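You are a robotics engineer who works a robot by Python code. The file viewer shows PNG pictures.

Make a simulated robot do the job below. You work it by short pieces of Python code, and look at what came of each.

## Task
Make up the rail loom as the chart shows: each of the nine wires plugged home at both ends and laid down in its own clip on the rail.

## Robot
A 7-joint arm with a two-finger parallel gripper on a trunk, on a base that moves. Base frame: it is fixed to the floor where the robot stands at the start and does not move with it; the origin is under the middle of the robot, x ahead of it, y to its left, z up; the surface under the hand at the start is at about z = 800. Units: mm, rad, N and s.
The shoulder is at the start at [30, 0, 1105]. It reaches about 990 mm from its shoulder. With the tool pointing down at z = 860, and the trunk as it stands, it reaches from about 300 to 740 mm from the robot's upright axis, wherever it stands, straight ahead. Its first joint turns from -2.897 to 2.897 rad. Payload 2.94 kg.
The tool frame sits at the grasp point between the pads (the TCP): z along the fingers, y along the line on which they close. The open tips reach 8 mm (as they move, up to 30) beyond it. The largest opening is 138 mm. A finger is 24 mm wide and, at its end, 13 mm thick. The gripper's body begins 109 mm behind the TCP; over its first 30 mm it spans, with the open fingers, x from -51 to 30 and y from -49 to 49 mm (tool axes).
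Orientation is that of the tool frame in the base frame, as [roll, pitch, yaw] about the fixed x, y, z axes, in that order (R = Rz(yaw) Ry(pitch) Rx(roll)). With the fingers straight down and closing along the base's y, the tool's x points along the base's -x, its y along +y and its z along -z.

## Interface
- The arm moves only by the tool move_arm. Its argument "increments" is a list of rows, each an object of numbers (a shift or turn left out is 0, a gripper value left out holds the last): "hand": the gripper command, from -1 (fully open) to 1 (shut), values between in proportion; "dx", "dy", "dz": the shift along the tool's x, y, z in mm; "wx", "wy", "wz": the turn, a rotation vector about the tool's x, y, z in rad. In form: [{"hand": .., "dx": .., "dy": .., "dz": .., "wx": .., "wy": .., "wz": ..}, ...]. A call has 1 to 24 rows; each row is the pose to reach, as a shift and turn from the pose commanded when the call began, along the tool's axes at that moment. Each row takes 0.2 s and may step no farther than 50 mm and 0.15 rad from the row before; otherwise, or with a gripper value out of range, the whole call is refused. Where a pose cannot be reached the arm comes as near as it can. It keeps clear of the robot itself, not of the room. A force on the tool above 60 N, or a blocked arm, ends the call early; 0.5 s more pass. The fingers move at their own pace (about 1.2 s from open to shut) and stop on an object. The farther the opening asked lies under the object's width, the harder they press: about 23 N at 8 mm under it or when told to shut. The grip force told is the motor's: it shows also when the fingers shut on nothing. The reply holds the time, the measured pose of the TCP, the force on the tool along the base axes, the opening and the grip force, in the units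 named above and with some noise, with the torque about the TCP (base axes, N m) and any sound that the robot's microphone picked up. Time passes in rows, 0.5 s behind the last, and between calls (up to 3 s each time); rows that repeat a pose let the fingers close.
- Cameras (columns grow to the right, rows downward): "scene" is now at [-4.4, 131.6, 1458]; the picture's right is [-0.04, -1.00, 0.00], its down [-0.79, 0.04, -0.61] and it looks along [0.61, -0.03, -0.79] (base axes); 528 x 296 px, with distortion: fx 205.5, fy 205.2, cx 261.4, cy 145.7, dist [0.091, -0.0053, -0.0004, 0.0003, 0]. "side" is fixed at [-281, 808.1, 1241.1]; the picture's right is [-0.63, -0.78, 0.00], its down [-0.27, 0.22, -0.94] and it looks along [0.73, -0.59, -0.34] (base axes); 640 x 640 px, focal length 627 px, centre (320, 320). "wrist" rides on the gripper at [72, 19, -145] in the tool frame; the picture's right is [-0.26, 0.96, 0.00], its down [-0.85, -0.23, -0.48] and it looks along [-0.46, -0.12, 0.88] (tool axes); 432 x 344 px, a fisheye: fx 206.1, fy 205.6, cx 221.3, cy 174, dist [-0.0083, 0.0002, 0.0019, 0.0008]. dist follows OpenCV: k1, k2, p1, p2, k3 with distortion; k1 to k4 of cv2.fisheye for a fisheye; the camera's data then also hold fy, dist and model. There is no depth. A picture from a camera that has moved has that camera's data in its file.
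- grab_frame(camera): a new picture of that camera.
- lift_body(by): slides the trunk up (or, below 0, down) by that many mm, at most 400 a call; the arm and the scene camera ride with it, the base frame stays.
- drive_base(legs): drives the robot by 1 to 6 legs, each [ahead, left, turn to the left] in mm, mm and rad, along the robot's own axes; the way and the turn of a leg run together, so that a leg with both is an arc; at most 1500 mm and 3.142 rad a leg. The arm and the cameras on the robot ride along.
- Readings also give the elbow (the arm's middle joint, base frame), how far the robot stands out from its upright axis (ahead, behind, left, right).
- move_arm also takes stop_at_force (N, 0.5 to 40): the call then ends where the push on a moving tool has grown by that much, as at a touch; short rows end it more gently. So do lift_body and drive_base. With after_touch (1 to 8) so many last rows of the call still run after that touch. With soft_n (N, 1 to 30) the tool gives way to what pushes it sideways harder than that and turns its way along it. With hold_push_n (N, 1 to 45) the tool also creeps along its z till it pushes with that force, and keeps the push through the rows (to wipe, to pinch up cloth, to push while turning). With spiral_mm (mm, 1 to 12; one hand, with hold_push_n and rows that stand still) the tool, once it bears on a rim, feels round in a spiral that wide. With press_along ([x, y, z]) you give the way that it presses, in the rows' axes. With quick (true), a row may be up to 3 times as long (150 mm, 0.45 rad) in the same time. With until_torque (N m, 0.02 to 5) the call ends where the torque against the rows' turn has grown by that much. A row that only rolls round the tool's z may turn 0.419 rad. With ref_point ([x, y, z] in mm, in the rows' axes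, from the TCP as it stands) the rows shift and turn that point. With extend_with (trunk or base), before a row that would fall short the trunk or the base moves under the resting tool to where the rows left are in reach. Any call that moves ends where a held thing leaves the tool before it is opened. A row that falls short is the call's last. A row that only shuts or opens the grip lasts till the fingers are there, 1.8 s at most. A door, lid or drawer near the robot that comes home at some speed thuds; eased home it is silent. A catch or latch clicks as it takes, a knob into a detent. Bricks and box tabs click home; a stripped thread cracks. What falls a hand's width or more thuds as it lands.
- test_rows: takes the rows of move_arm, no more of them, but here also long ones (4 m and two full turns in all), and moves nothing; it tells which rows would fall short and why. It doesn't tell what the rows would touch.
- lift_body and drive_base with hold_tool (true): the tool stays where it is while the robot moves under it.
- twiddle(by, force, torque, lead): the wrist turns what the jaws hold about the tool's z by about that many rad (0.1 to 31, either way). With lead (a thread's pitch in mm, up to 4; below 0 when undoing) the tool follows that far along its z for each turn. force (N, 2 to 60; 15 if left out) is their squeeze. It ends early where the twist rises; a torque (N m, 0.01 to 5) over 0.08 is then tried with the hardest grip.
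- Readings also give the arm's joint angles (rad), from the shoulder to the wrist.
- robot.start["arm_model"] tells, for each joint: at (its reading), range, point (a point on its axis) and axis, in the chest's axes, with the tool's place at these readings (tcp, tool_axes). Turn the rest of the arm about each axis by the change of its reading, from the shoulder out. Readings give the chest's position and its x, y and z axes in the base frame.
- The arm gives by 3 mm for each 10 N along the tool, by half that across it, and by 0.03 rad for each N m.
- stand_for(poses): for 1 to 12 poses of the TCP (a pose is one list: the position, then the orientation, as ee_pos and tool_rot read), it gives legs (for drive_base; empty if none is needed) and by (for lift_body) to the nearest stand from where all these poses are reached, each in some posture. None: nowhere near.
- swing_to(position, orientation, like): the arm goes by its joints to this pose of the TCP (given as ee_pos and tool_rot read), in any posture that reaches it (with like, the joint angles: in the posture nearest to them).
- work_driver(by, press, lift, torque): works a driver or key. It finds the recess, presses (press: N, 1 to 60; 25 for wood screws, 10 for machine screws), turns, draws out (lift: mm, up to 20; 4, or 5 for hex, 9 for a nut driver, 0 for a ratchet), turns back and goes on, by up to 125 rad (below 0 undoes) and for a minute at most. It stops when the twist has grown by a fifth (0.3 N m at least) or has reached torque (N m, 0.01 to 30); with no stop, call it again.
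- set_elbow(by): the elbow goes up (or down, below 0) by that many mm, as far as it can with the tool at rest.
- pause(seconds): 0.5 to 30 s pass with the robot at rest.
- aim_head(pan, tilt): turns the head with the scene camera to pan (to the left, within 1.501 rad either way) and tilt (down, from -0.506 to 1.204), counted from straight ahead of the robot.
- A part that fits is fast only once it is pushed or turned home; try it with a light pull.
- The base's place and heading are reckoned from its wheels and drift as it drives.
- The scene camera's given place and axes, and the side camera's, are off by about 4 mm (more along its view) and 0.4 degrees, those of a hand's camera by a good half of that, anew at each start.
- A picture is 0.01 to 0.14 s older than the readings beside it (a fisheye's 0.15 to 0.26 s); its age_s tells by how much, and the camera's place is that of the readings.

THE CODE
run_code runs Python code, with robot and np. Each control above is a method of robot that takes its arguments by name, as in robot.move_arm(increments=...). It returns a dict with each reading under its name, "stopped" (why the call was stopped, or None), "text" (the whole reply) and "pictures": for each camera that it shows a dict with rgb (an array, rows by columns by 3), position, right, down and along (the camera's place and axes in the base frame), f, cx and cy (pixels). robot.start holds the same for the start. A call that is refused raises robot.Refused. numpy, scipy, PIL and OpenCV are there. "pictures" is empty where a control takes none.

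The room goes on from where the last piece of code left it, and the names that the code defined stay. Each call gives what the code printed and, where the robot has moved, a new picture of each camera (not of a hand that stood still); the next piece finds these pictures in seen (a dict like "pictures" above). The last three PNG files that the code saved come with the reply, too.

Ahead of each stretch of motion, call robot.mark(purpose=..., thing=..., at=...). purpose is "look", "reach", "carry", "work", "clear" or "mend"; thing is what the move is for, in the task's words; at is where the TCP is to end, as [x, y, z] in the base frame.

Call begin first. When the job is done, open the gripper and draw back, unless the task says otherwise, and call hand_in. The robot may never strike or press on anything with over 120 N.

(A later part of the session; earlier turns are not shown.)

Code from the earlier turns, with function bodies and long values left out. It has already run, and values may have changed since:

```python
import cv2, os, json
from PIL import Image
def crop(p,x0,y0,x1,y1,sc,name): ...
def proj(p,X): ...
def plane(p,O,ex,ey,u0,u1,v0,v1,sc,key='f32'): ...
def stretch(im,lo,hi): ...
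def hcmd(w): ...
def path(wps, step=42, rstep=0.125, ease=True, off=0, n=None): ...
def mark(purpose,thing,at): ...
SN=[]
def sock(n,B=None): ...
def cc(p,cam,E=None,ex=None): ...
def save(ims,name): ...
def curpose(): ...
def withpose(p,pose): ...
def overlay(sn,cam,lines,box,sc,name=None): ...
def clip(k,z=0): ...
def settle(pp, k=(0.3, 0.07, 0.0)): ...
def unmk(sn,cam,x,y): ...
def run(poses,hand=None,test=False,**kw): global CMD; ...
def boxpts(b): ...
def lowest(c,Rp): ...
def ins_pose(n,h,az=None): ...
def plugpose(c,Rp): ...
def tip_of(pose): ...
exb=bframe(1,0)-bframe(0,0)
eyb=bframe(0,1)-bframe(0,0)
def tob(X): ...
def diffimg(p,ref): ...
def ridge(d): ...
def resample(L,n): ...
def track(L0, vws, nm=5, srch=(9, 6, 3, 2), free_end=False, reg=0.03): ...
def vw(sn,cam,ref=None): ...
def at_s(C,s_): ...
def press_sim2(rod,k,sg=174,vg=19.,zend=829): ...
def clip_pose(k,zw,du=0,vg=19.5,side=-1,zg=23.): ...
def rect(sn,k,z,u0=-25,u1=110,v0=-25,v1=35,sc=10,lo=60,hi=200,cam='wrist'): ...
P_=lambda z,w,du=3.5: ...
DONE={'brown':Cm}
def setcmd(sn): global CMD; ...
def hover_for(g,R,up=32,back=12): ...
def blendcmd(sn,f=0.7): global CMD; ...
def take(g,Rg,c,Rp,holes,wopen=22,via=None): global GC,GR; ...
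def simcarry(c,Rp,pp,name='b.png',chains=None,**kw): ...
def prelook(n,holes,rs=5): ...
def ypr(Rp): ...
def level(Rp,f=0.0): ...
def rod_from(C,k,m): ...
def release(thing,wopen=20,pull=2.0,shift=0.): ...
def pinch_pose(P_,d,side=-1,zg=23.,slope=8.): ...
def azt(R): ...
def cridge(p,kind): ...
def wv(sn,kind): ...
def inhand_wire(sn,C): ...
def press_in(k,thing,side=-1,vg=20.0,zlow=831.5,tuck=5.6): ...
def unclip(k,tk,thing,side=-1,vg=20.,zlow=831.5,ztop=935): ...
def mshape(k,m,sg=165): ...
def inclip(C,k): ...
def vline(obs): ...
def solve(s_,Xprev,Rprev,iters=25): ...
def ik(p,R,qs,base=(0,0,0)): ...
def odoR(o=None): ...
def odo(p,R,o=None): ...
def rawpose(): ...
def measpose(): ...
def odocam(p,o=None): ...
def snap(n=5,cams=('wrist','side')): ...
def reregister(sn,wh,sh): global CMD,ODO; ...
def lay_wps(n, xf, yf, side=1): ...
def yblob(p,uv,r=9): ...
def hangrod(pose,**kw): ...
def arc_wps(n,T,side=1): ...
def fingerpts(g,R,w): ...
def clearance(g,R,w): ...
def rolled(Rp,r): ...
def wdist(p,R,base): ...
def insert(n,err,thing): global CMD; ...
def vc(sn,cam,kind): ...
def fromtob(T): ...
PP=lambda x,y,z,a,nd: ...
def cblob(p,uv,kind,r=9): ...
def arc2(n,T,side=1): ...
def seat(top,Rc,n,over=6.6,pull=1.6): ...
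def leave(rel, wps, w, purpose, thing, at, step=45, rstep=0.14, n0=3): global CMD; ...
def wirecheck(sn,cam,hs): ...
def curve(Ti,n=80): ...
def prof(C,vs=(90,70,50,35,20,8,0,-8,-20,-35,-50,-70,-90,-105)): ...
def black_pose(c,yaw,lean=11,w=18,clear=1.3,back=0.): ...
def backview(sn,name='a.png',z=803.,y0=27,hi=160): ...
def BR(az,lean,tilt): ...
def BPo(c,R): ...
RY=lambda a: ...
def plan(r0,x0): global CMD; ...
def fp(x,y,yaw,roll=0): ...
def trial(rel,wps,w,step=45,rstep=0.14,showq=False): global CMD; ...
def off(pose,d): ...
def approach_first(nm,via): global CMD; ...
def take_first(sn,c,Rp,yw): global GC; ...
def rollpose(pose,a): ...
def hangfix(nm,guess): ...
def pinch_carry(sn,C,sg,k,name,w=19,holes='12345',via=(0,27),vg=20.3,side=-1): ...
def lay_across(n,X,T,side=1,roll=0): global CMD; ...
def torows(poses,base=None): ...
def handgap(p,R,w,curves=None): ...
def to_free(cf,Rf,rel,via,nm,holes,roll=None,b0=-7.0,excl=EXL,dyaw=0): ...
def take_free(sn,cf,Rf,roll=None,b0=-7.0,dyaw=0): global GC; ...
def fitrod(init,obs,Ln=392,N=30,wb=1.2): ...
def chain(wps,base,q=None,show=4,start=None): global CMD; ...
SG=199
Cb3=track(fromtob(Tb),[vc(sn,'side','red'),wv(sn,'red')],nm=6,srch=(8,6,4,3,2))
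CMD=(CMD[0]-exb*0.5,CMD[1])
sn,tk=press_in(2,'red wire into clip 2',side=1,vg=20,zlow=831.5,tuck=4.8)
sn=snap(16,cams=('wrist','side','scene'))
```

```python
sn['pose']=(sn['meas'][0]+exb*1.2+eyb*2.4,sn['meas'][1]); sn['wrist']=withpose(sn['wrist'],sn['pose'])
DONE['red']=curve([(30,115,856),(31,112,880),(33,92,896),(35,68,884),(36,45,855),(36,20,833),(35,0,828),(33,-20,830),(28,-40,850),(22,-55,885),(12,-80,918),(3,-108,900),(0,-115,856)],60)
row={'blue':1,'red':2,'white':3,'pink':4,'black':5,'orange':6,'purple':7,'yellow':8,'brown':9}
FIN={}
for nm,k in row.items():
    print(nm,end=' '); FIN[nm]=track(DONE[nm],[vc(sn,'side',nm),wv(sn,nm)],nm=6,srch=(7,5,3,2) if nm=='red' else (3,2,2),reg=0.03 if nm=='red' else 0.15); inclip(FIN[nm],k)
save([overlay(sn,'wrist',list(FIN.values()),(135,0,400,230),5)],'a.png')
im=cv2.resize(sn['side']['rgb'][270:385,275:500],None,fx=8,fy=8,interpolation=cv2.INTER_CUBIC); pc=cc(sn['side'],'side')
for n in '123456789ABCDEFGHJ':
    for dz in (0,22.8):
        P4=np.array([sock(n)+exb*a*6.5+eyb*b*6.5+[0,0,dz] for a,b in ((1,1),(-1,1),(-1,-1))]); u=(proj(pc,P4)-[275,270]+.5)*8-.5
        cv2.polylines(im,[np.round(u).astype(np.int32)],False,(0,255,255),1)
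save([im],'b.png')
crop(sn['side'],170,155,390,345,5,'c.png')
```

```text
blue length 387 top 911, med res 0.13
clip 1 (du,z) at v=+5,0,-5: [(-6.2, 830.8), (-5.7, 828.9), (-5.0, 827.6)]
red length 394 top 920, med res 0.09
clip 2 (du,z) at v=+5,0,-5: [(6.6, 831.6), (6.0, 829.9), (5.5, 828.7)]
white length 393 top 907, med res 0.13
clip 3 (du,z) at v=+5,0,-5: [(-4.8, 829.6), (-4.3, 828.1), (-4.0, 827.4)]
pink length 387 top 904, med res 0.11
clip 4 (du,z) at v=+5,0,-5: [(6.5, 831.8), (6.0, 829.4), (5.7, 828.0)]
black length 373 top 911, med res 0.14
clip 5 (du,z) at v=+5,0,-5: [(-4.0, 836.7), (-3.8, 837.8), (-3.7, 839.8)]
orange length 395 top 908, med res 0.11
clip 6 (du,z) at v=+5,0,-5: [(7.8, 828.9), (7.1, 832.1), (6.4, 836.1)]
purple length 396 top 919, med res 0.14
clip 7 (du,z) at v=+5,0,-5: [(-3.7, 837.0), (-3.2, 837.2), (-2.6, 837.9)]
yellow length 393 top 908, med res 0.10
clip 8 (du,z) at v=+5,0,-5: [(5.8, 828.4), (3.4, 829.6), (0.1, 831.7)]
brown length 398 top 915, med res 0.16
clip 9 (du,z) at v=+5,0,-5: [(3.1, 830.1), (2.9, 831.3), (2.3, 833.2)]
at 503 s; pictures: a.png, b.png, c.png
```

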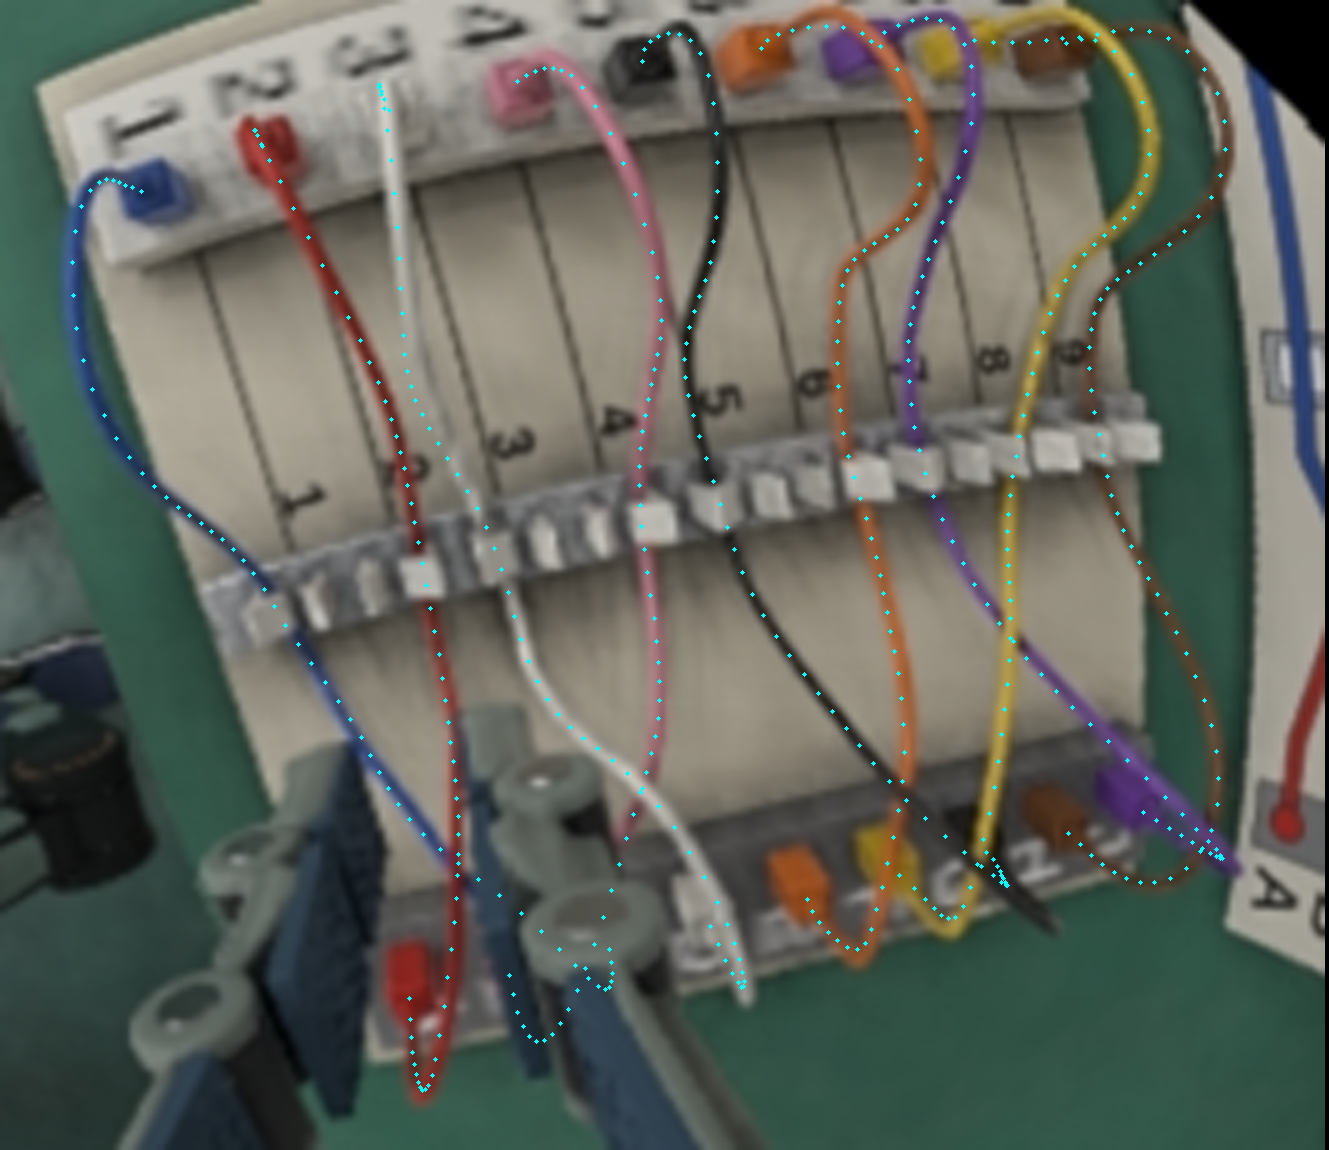

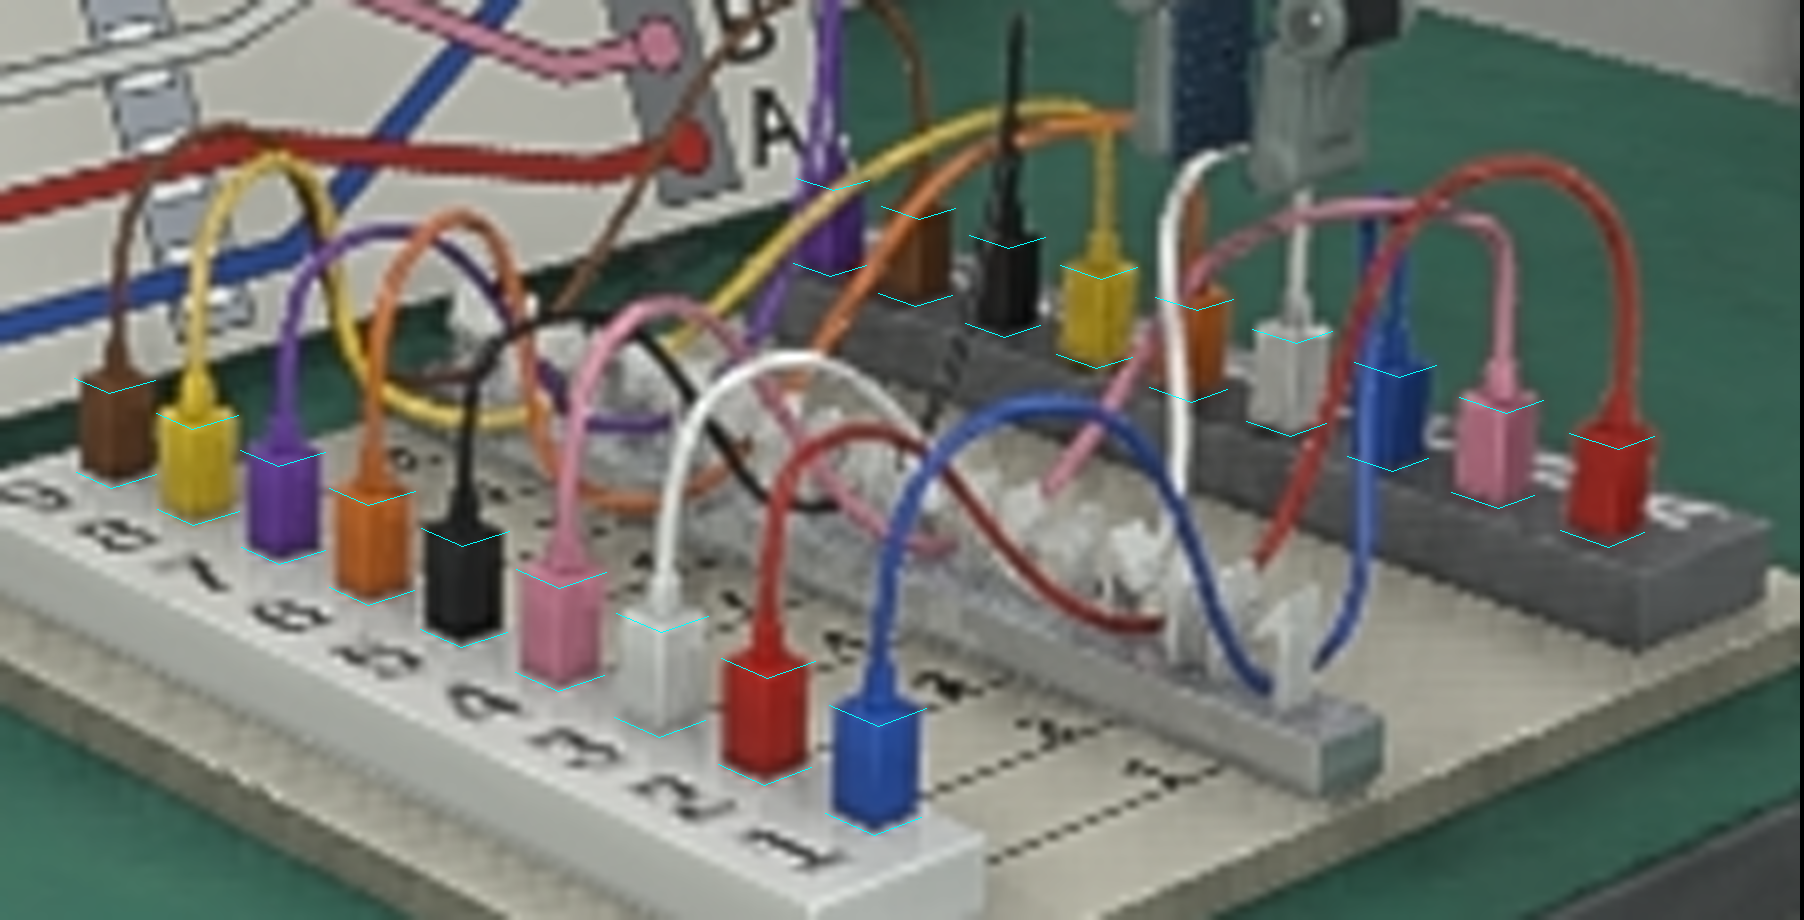

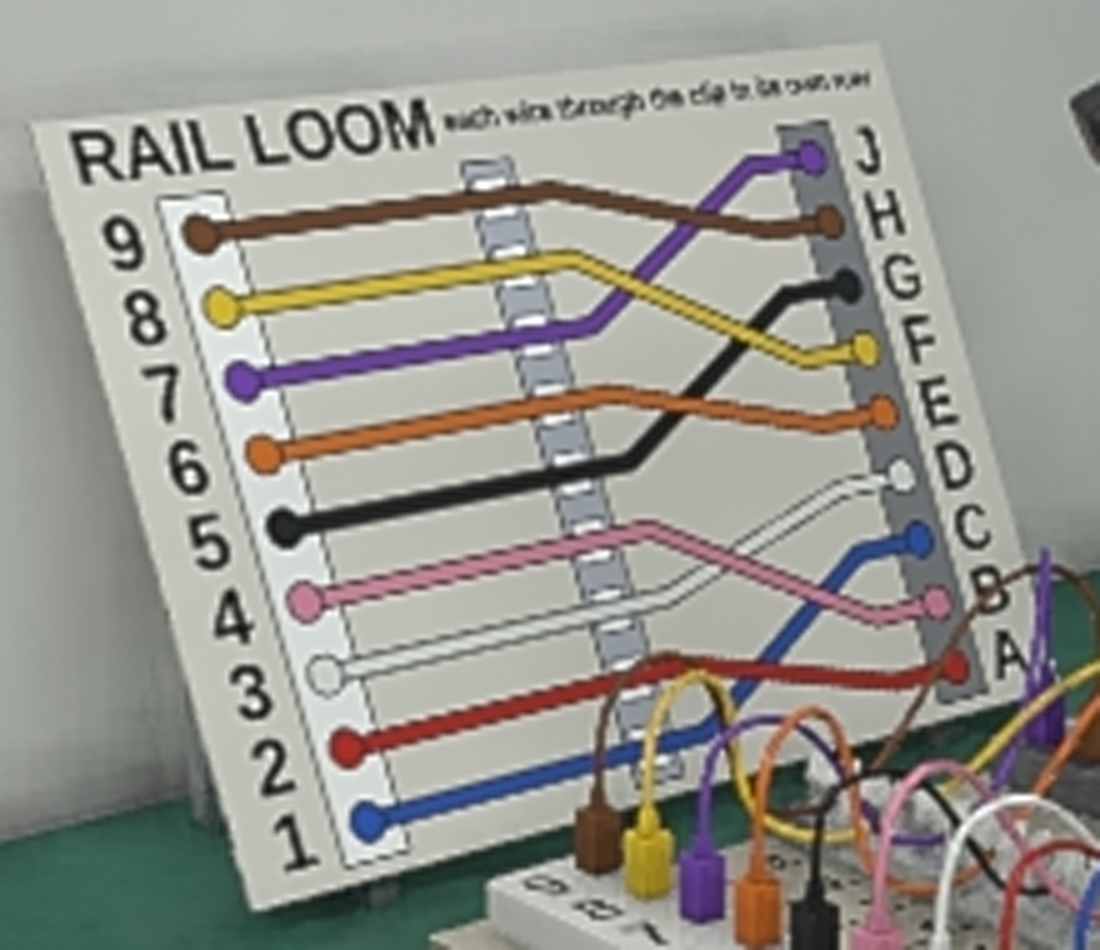

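```python
cand=[]
for i,s in enumerate(SN):
    if 'wrist' in s and i>len(SN)-62:
        p=s['wrist']['position']; t=tob(p); print(i,t.round(0),end=' | ')
```

```text
99 [  96.  -19. 1182.] | 100 [  22.   51. 1028.] | 101 [  16.   51. 1000.] | 102 [  22.   51. 1102.] | 103 [ 103.  510. 1001.] | 104 [ 96. 512. 970.] | 108 [  12. -281.  958.] | 109 [  12. -281.  958.] | 111 [  75.  151. 1032.] | 112 [ 74. 155. 995.] | 113 [110. 280. 953.] | 114 [109. 279. 940.] | 115 [  89.   -7. 1191.] | 116 [ 108.   51. 1028.] | 117 [ 116.   51. 1000.] | 118 [ 108.   52. 1103.] | 119 [ 108.   52. 1103.] | 120 [ 127.  304. 1002.] | 122 [117. 304. 970.] | 126 [  70. -278.  958.] | 127 [  71. -279.  958.] | 128 [  70. -278.  945.] | 129 [  53.  192. 1042.] | 130 [ 61. 196. 997.] | 131 [ 81. 282. 945.] | 132 [ 80. 282. 936.] | 133 [ 80. 282. 930.] | 134 [ 123.    6. 1199.] | 135 [  83.   51. 1026.] | 136 [  80.   52. 1027.] | 137 [  74.   51. 1001.] | 138 [  79.   52. 1103.] | 139 [  80.   52. 1102.] | 140 [  55.  -93. 1102.] | 141 [  77. -355. 1003.] | 143 [  68. -358.  970.] | 144 [  65.  -85. 1327.] | 145 [  65.  -85. 1327.] | 146 [  65.  -85. 1327.] | 147 [ 52. 277. 958.] | 148 [ 51. 278. 944.] | 149 [ -33.  235. 1121.] | 150 [ -41. -151. 1024.] | 151 [ -42. -159.  979.] | 152 [ -21. -283.  944.] | 153 [ -22. -286.  934.] | 154 [ -21. -285.  929.] | 155 [  74.   84. 1156.] | 156 [  46.   49. 1027.] | 157 [  56.   49. 1000.] | 158 [  49.   49. 1104.] | 159 [  50.   51. 1104.] |
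at 503 s; pictures: none, as the robot has not moved
```

```python
ims=[]
for i,v in ((113,6),(131,6),(133,6),(147,6),(126,-6),(152,-6)):
    s=SN[i]; im=stretch(plane(cc(s['wrist'],'wrist'),clip(1,0)+eyb*v,exb,np.array([0,0,1.]),-20,265,808,862,6),40,215).copy()
    for k in range(9):
        for z in (824,836,848):
            for du in (-8.5,8.5): cv2.drawMarker(im,(int((30*k+du+20)*6),int((862-z)*6)),(255,0,0),cv2.MARKER_CROSS,5,1)
    cv2.putText(im,str(i),(5,20),0,0.7,(0,255,255),2); ims.append(im)
Image.fromarray(np.vstack(ims[:3])).save('a.png'); Image.fromarray(np.vstack(ims[3:])).save('b.png')
```

```text
at 503 s; pictures: a.png, b.png
```

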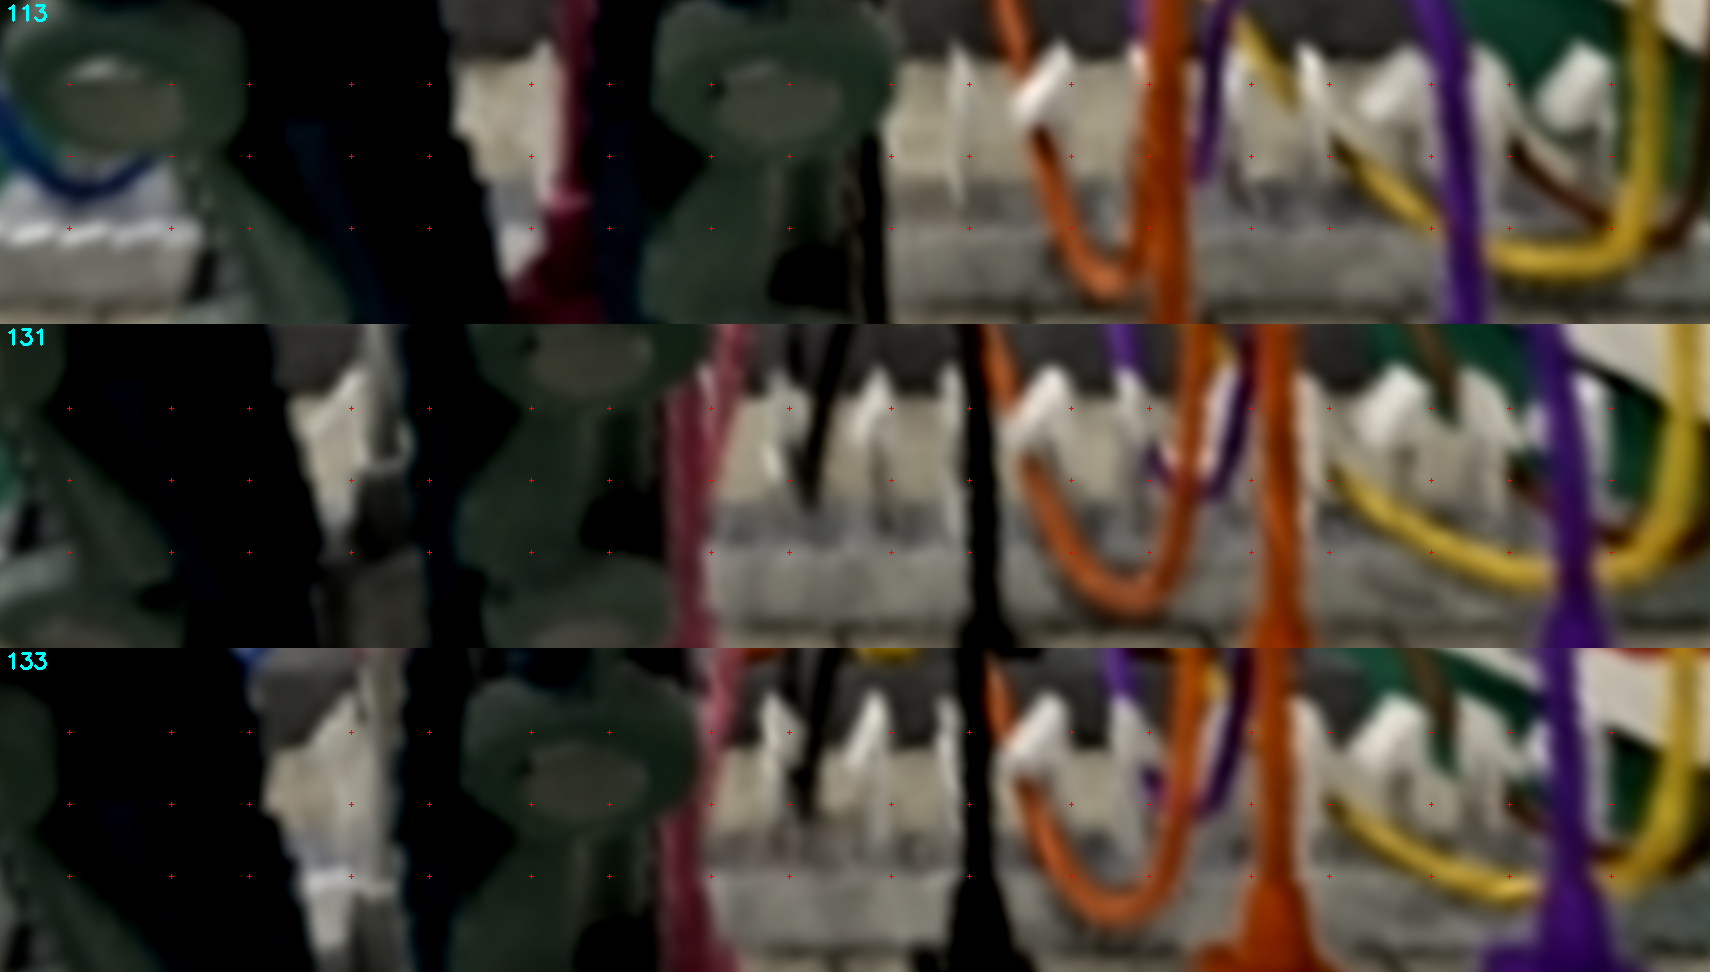

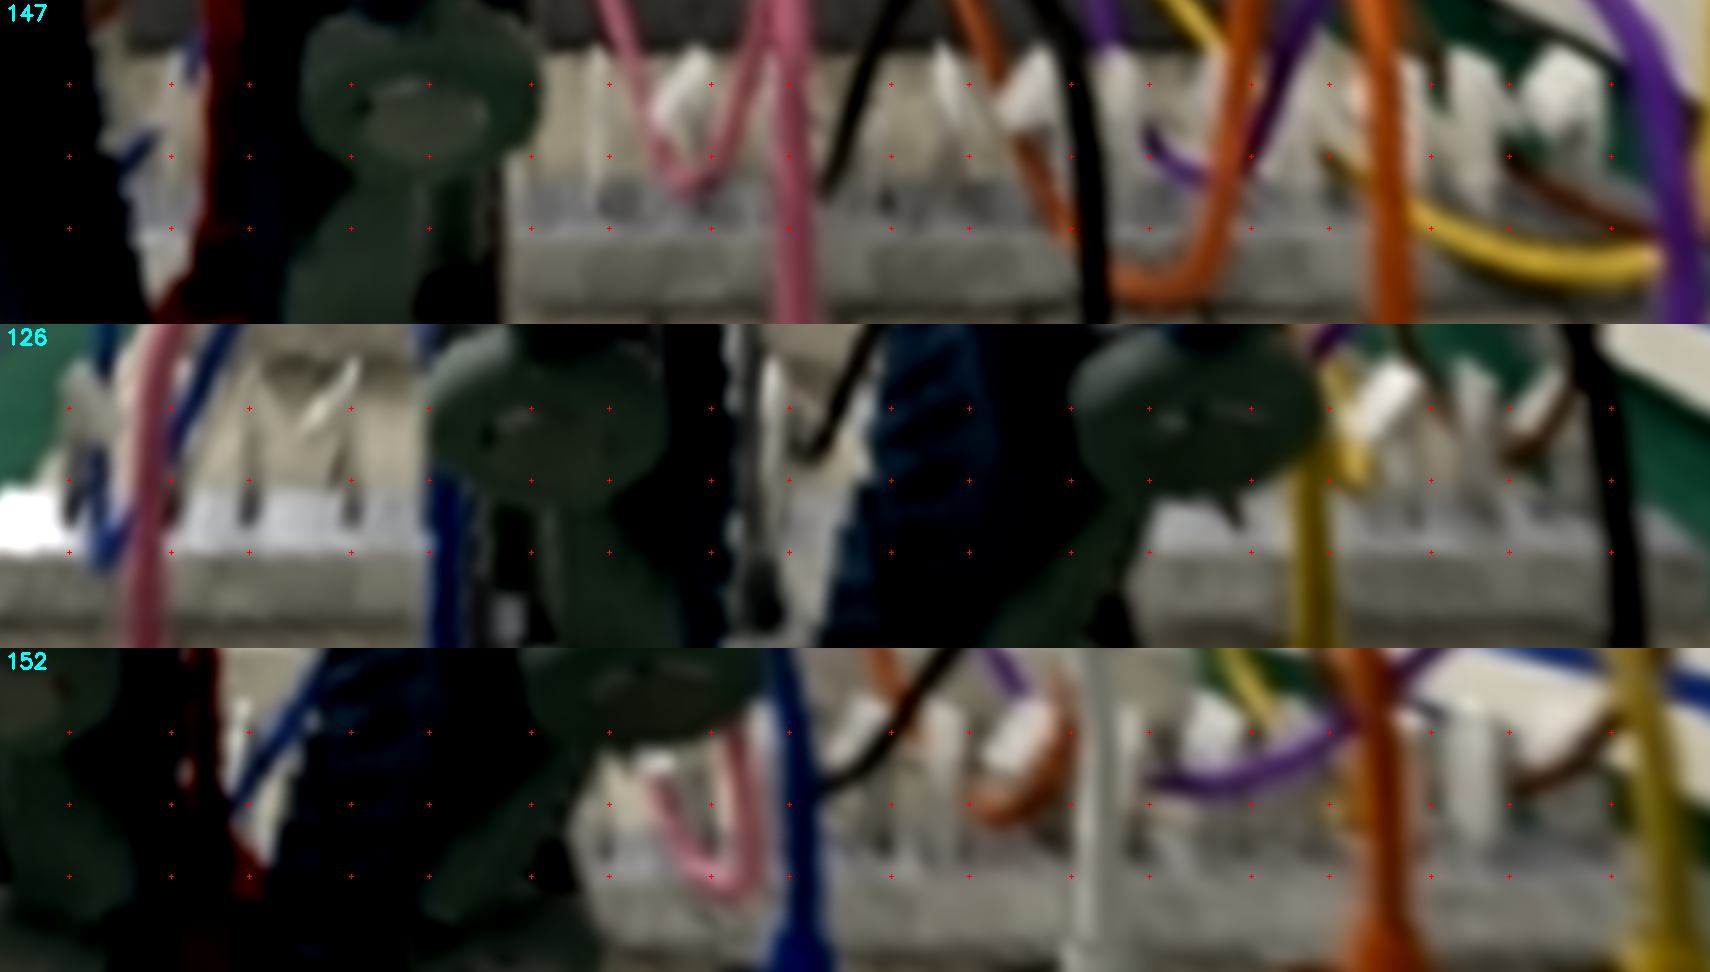

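```python
p0,R0c=curpose()
end=(p0+np.array([-20,0,140]),RY(10)@R0c)
pp=settle(path([(p0+[0,0,50],RY(2)@R0c),end],step=35,rstep=0.12),(0.25,0,0))
n=len(pp); rows=[(p,R,hcmd(18) if p[2]<p0[2]+35 else -1.0) for p,R in pp]+[(end[0],end[1],-1.0)]
t_=run(rows,test=True); print(n,t_)
if t_.startswith('every'):
    mark('clear','finished rail loom',end[0])
    run(rows)
sn=snap(14,cams=('wrist','side','scene'))
crop(sn['side'],270,250,510,410,6,'c.png')
save([rect(sn,5,838,-145,145,-40,45,6)],'a.png')
```

```text
8 every row is in reach
t 505.0 pos [351.9, 40.6, 1098.3] rot [-2.971, -0.007, 1.589] F [0.8, -0.2, 0.3] T [0.01, 0.02, 0.0] w 138.2 ff 0.1 q [-0.93, 0.354, -1.091, 1.689, 0.29, 1.464, 1.33] stop None {'mean force': [0.24, -0.13, 0.07], "joints allow a turn about the tool's z of": [2.269, -4.538], 'stops so far': 1}
at 505 s; pictures: scene, wrist, side, c.png, a.png
```

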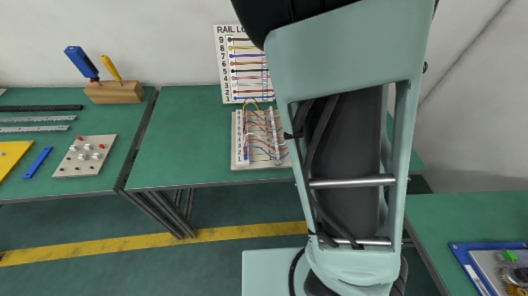

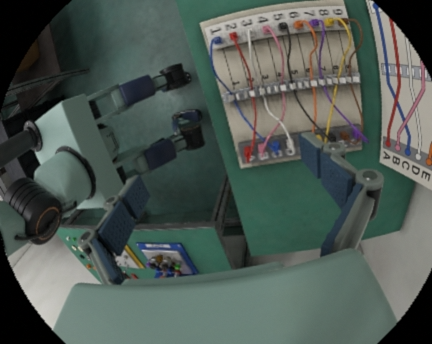

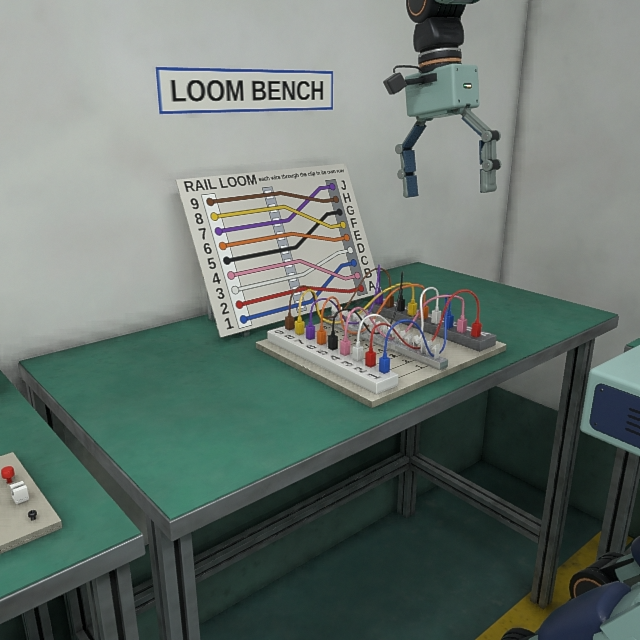

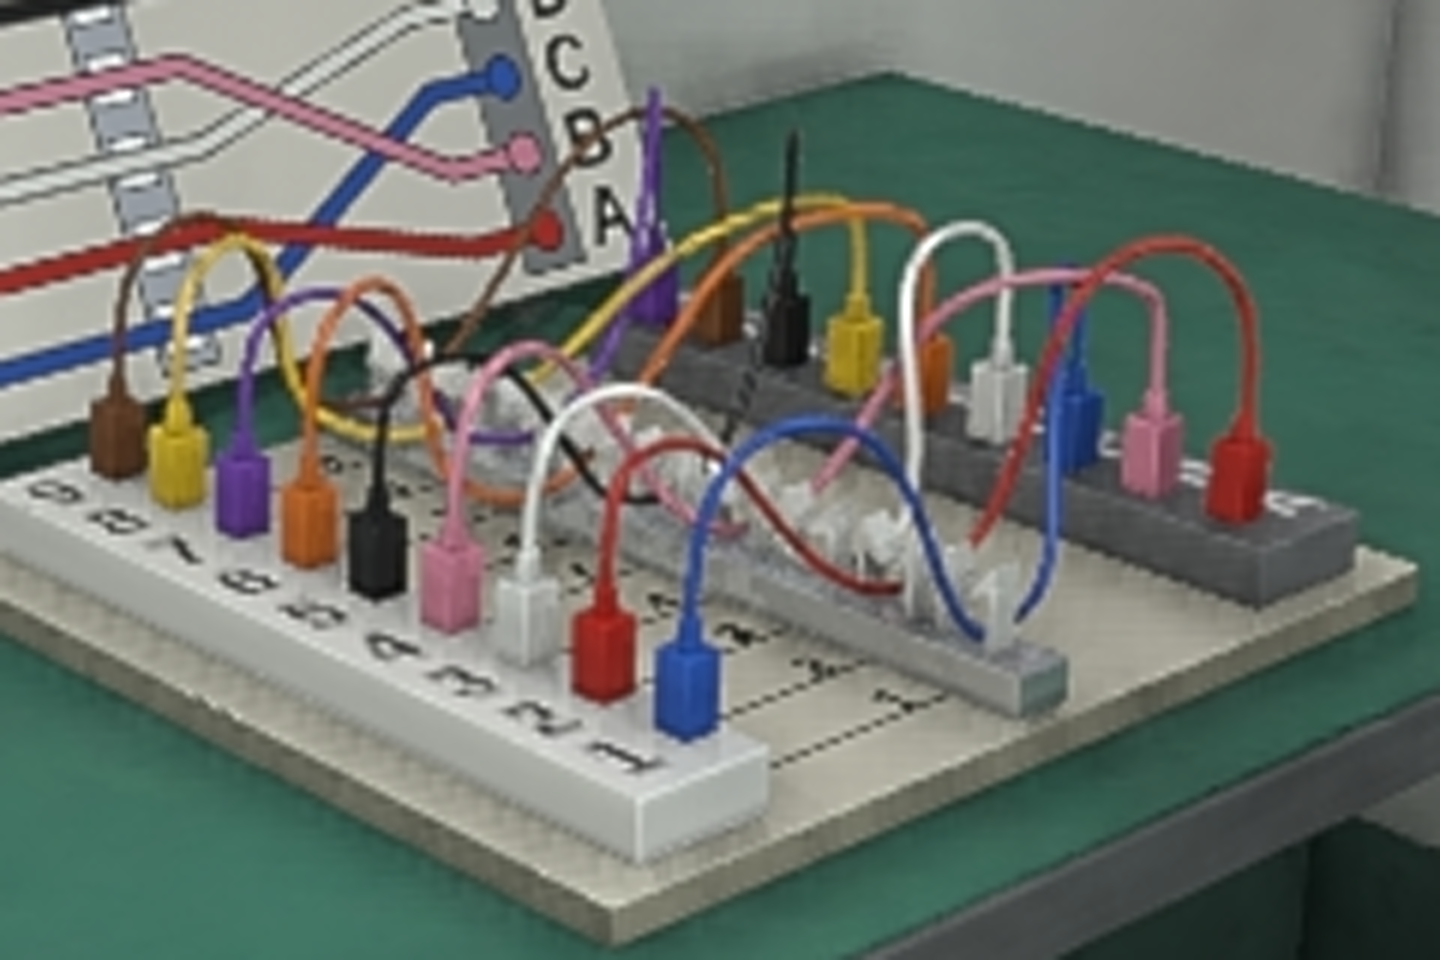

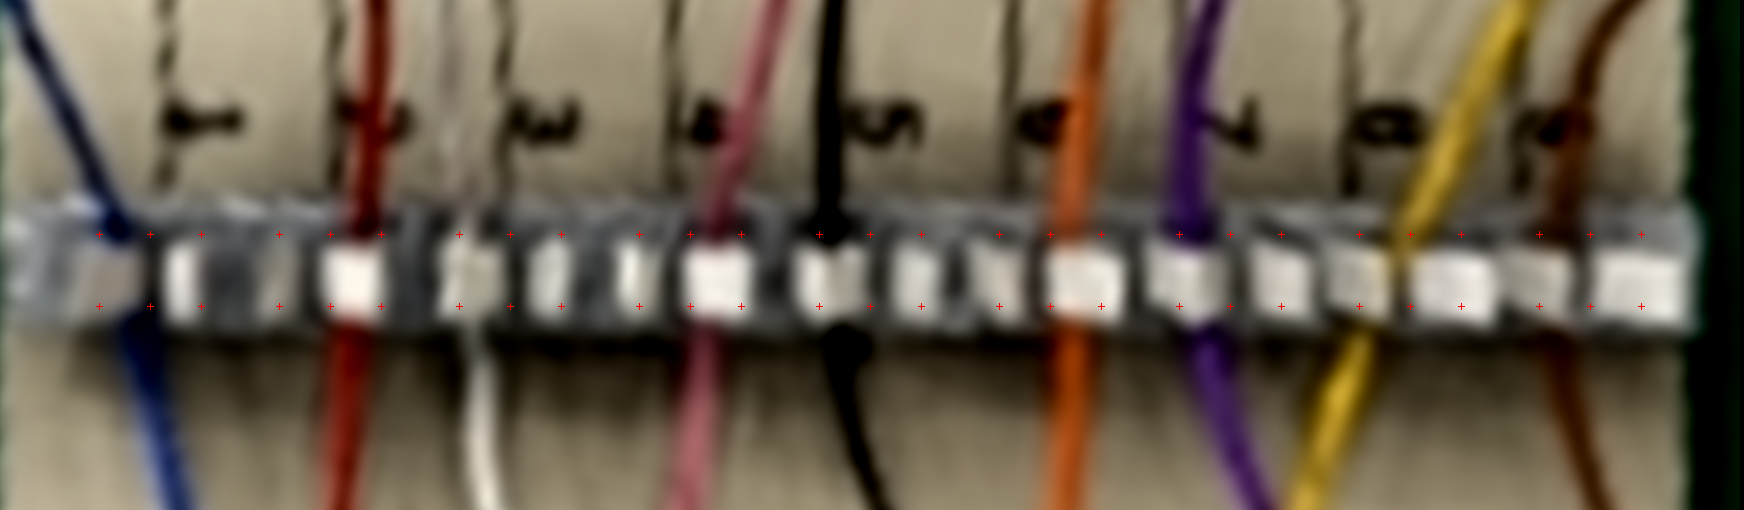

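Request:
hand_in()

```text
Handed in.
```

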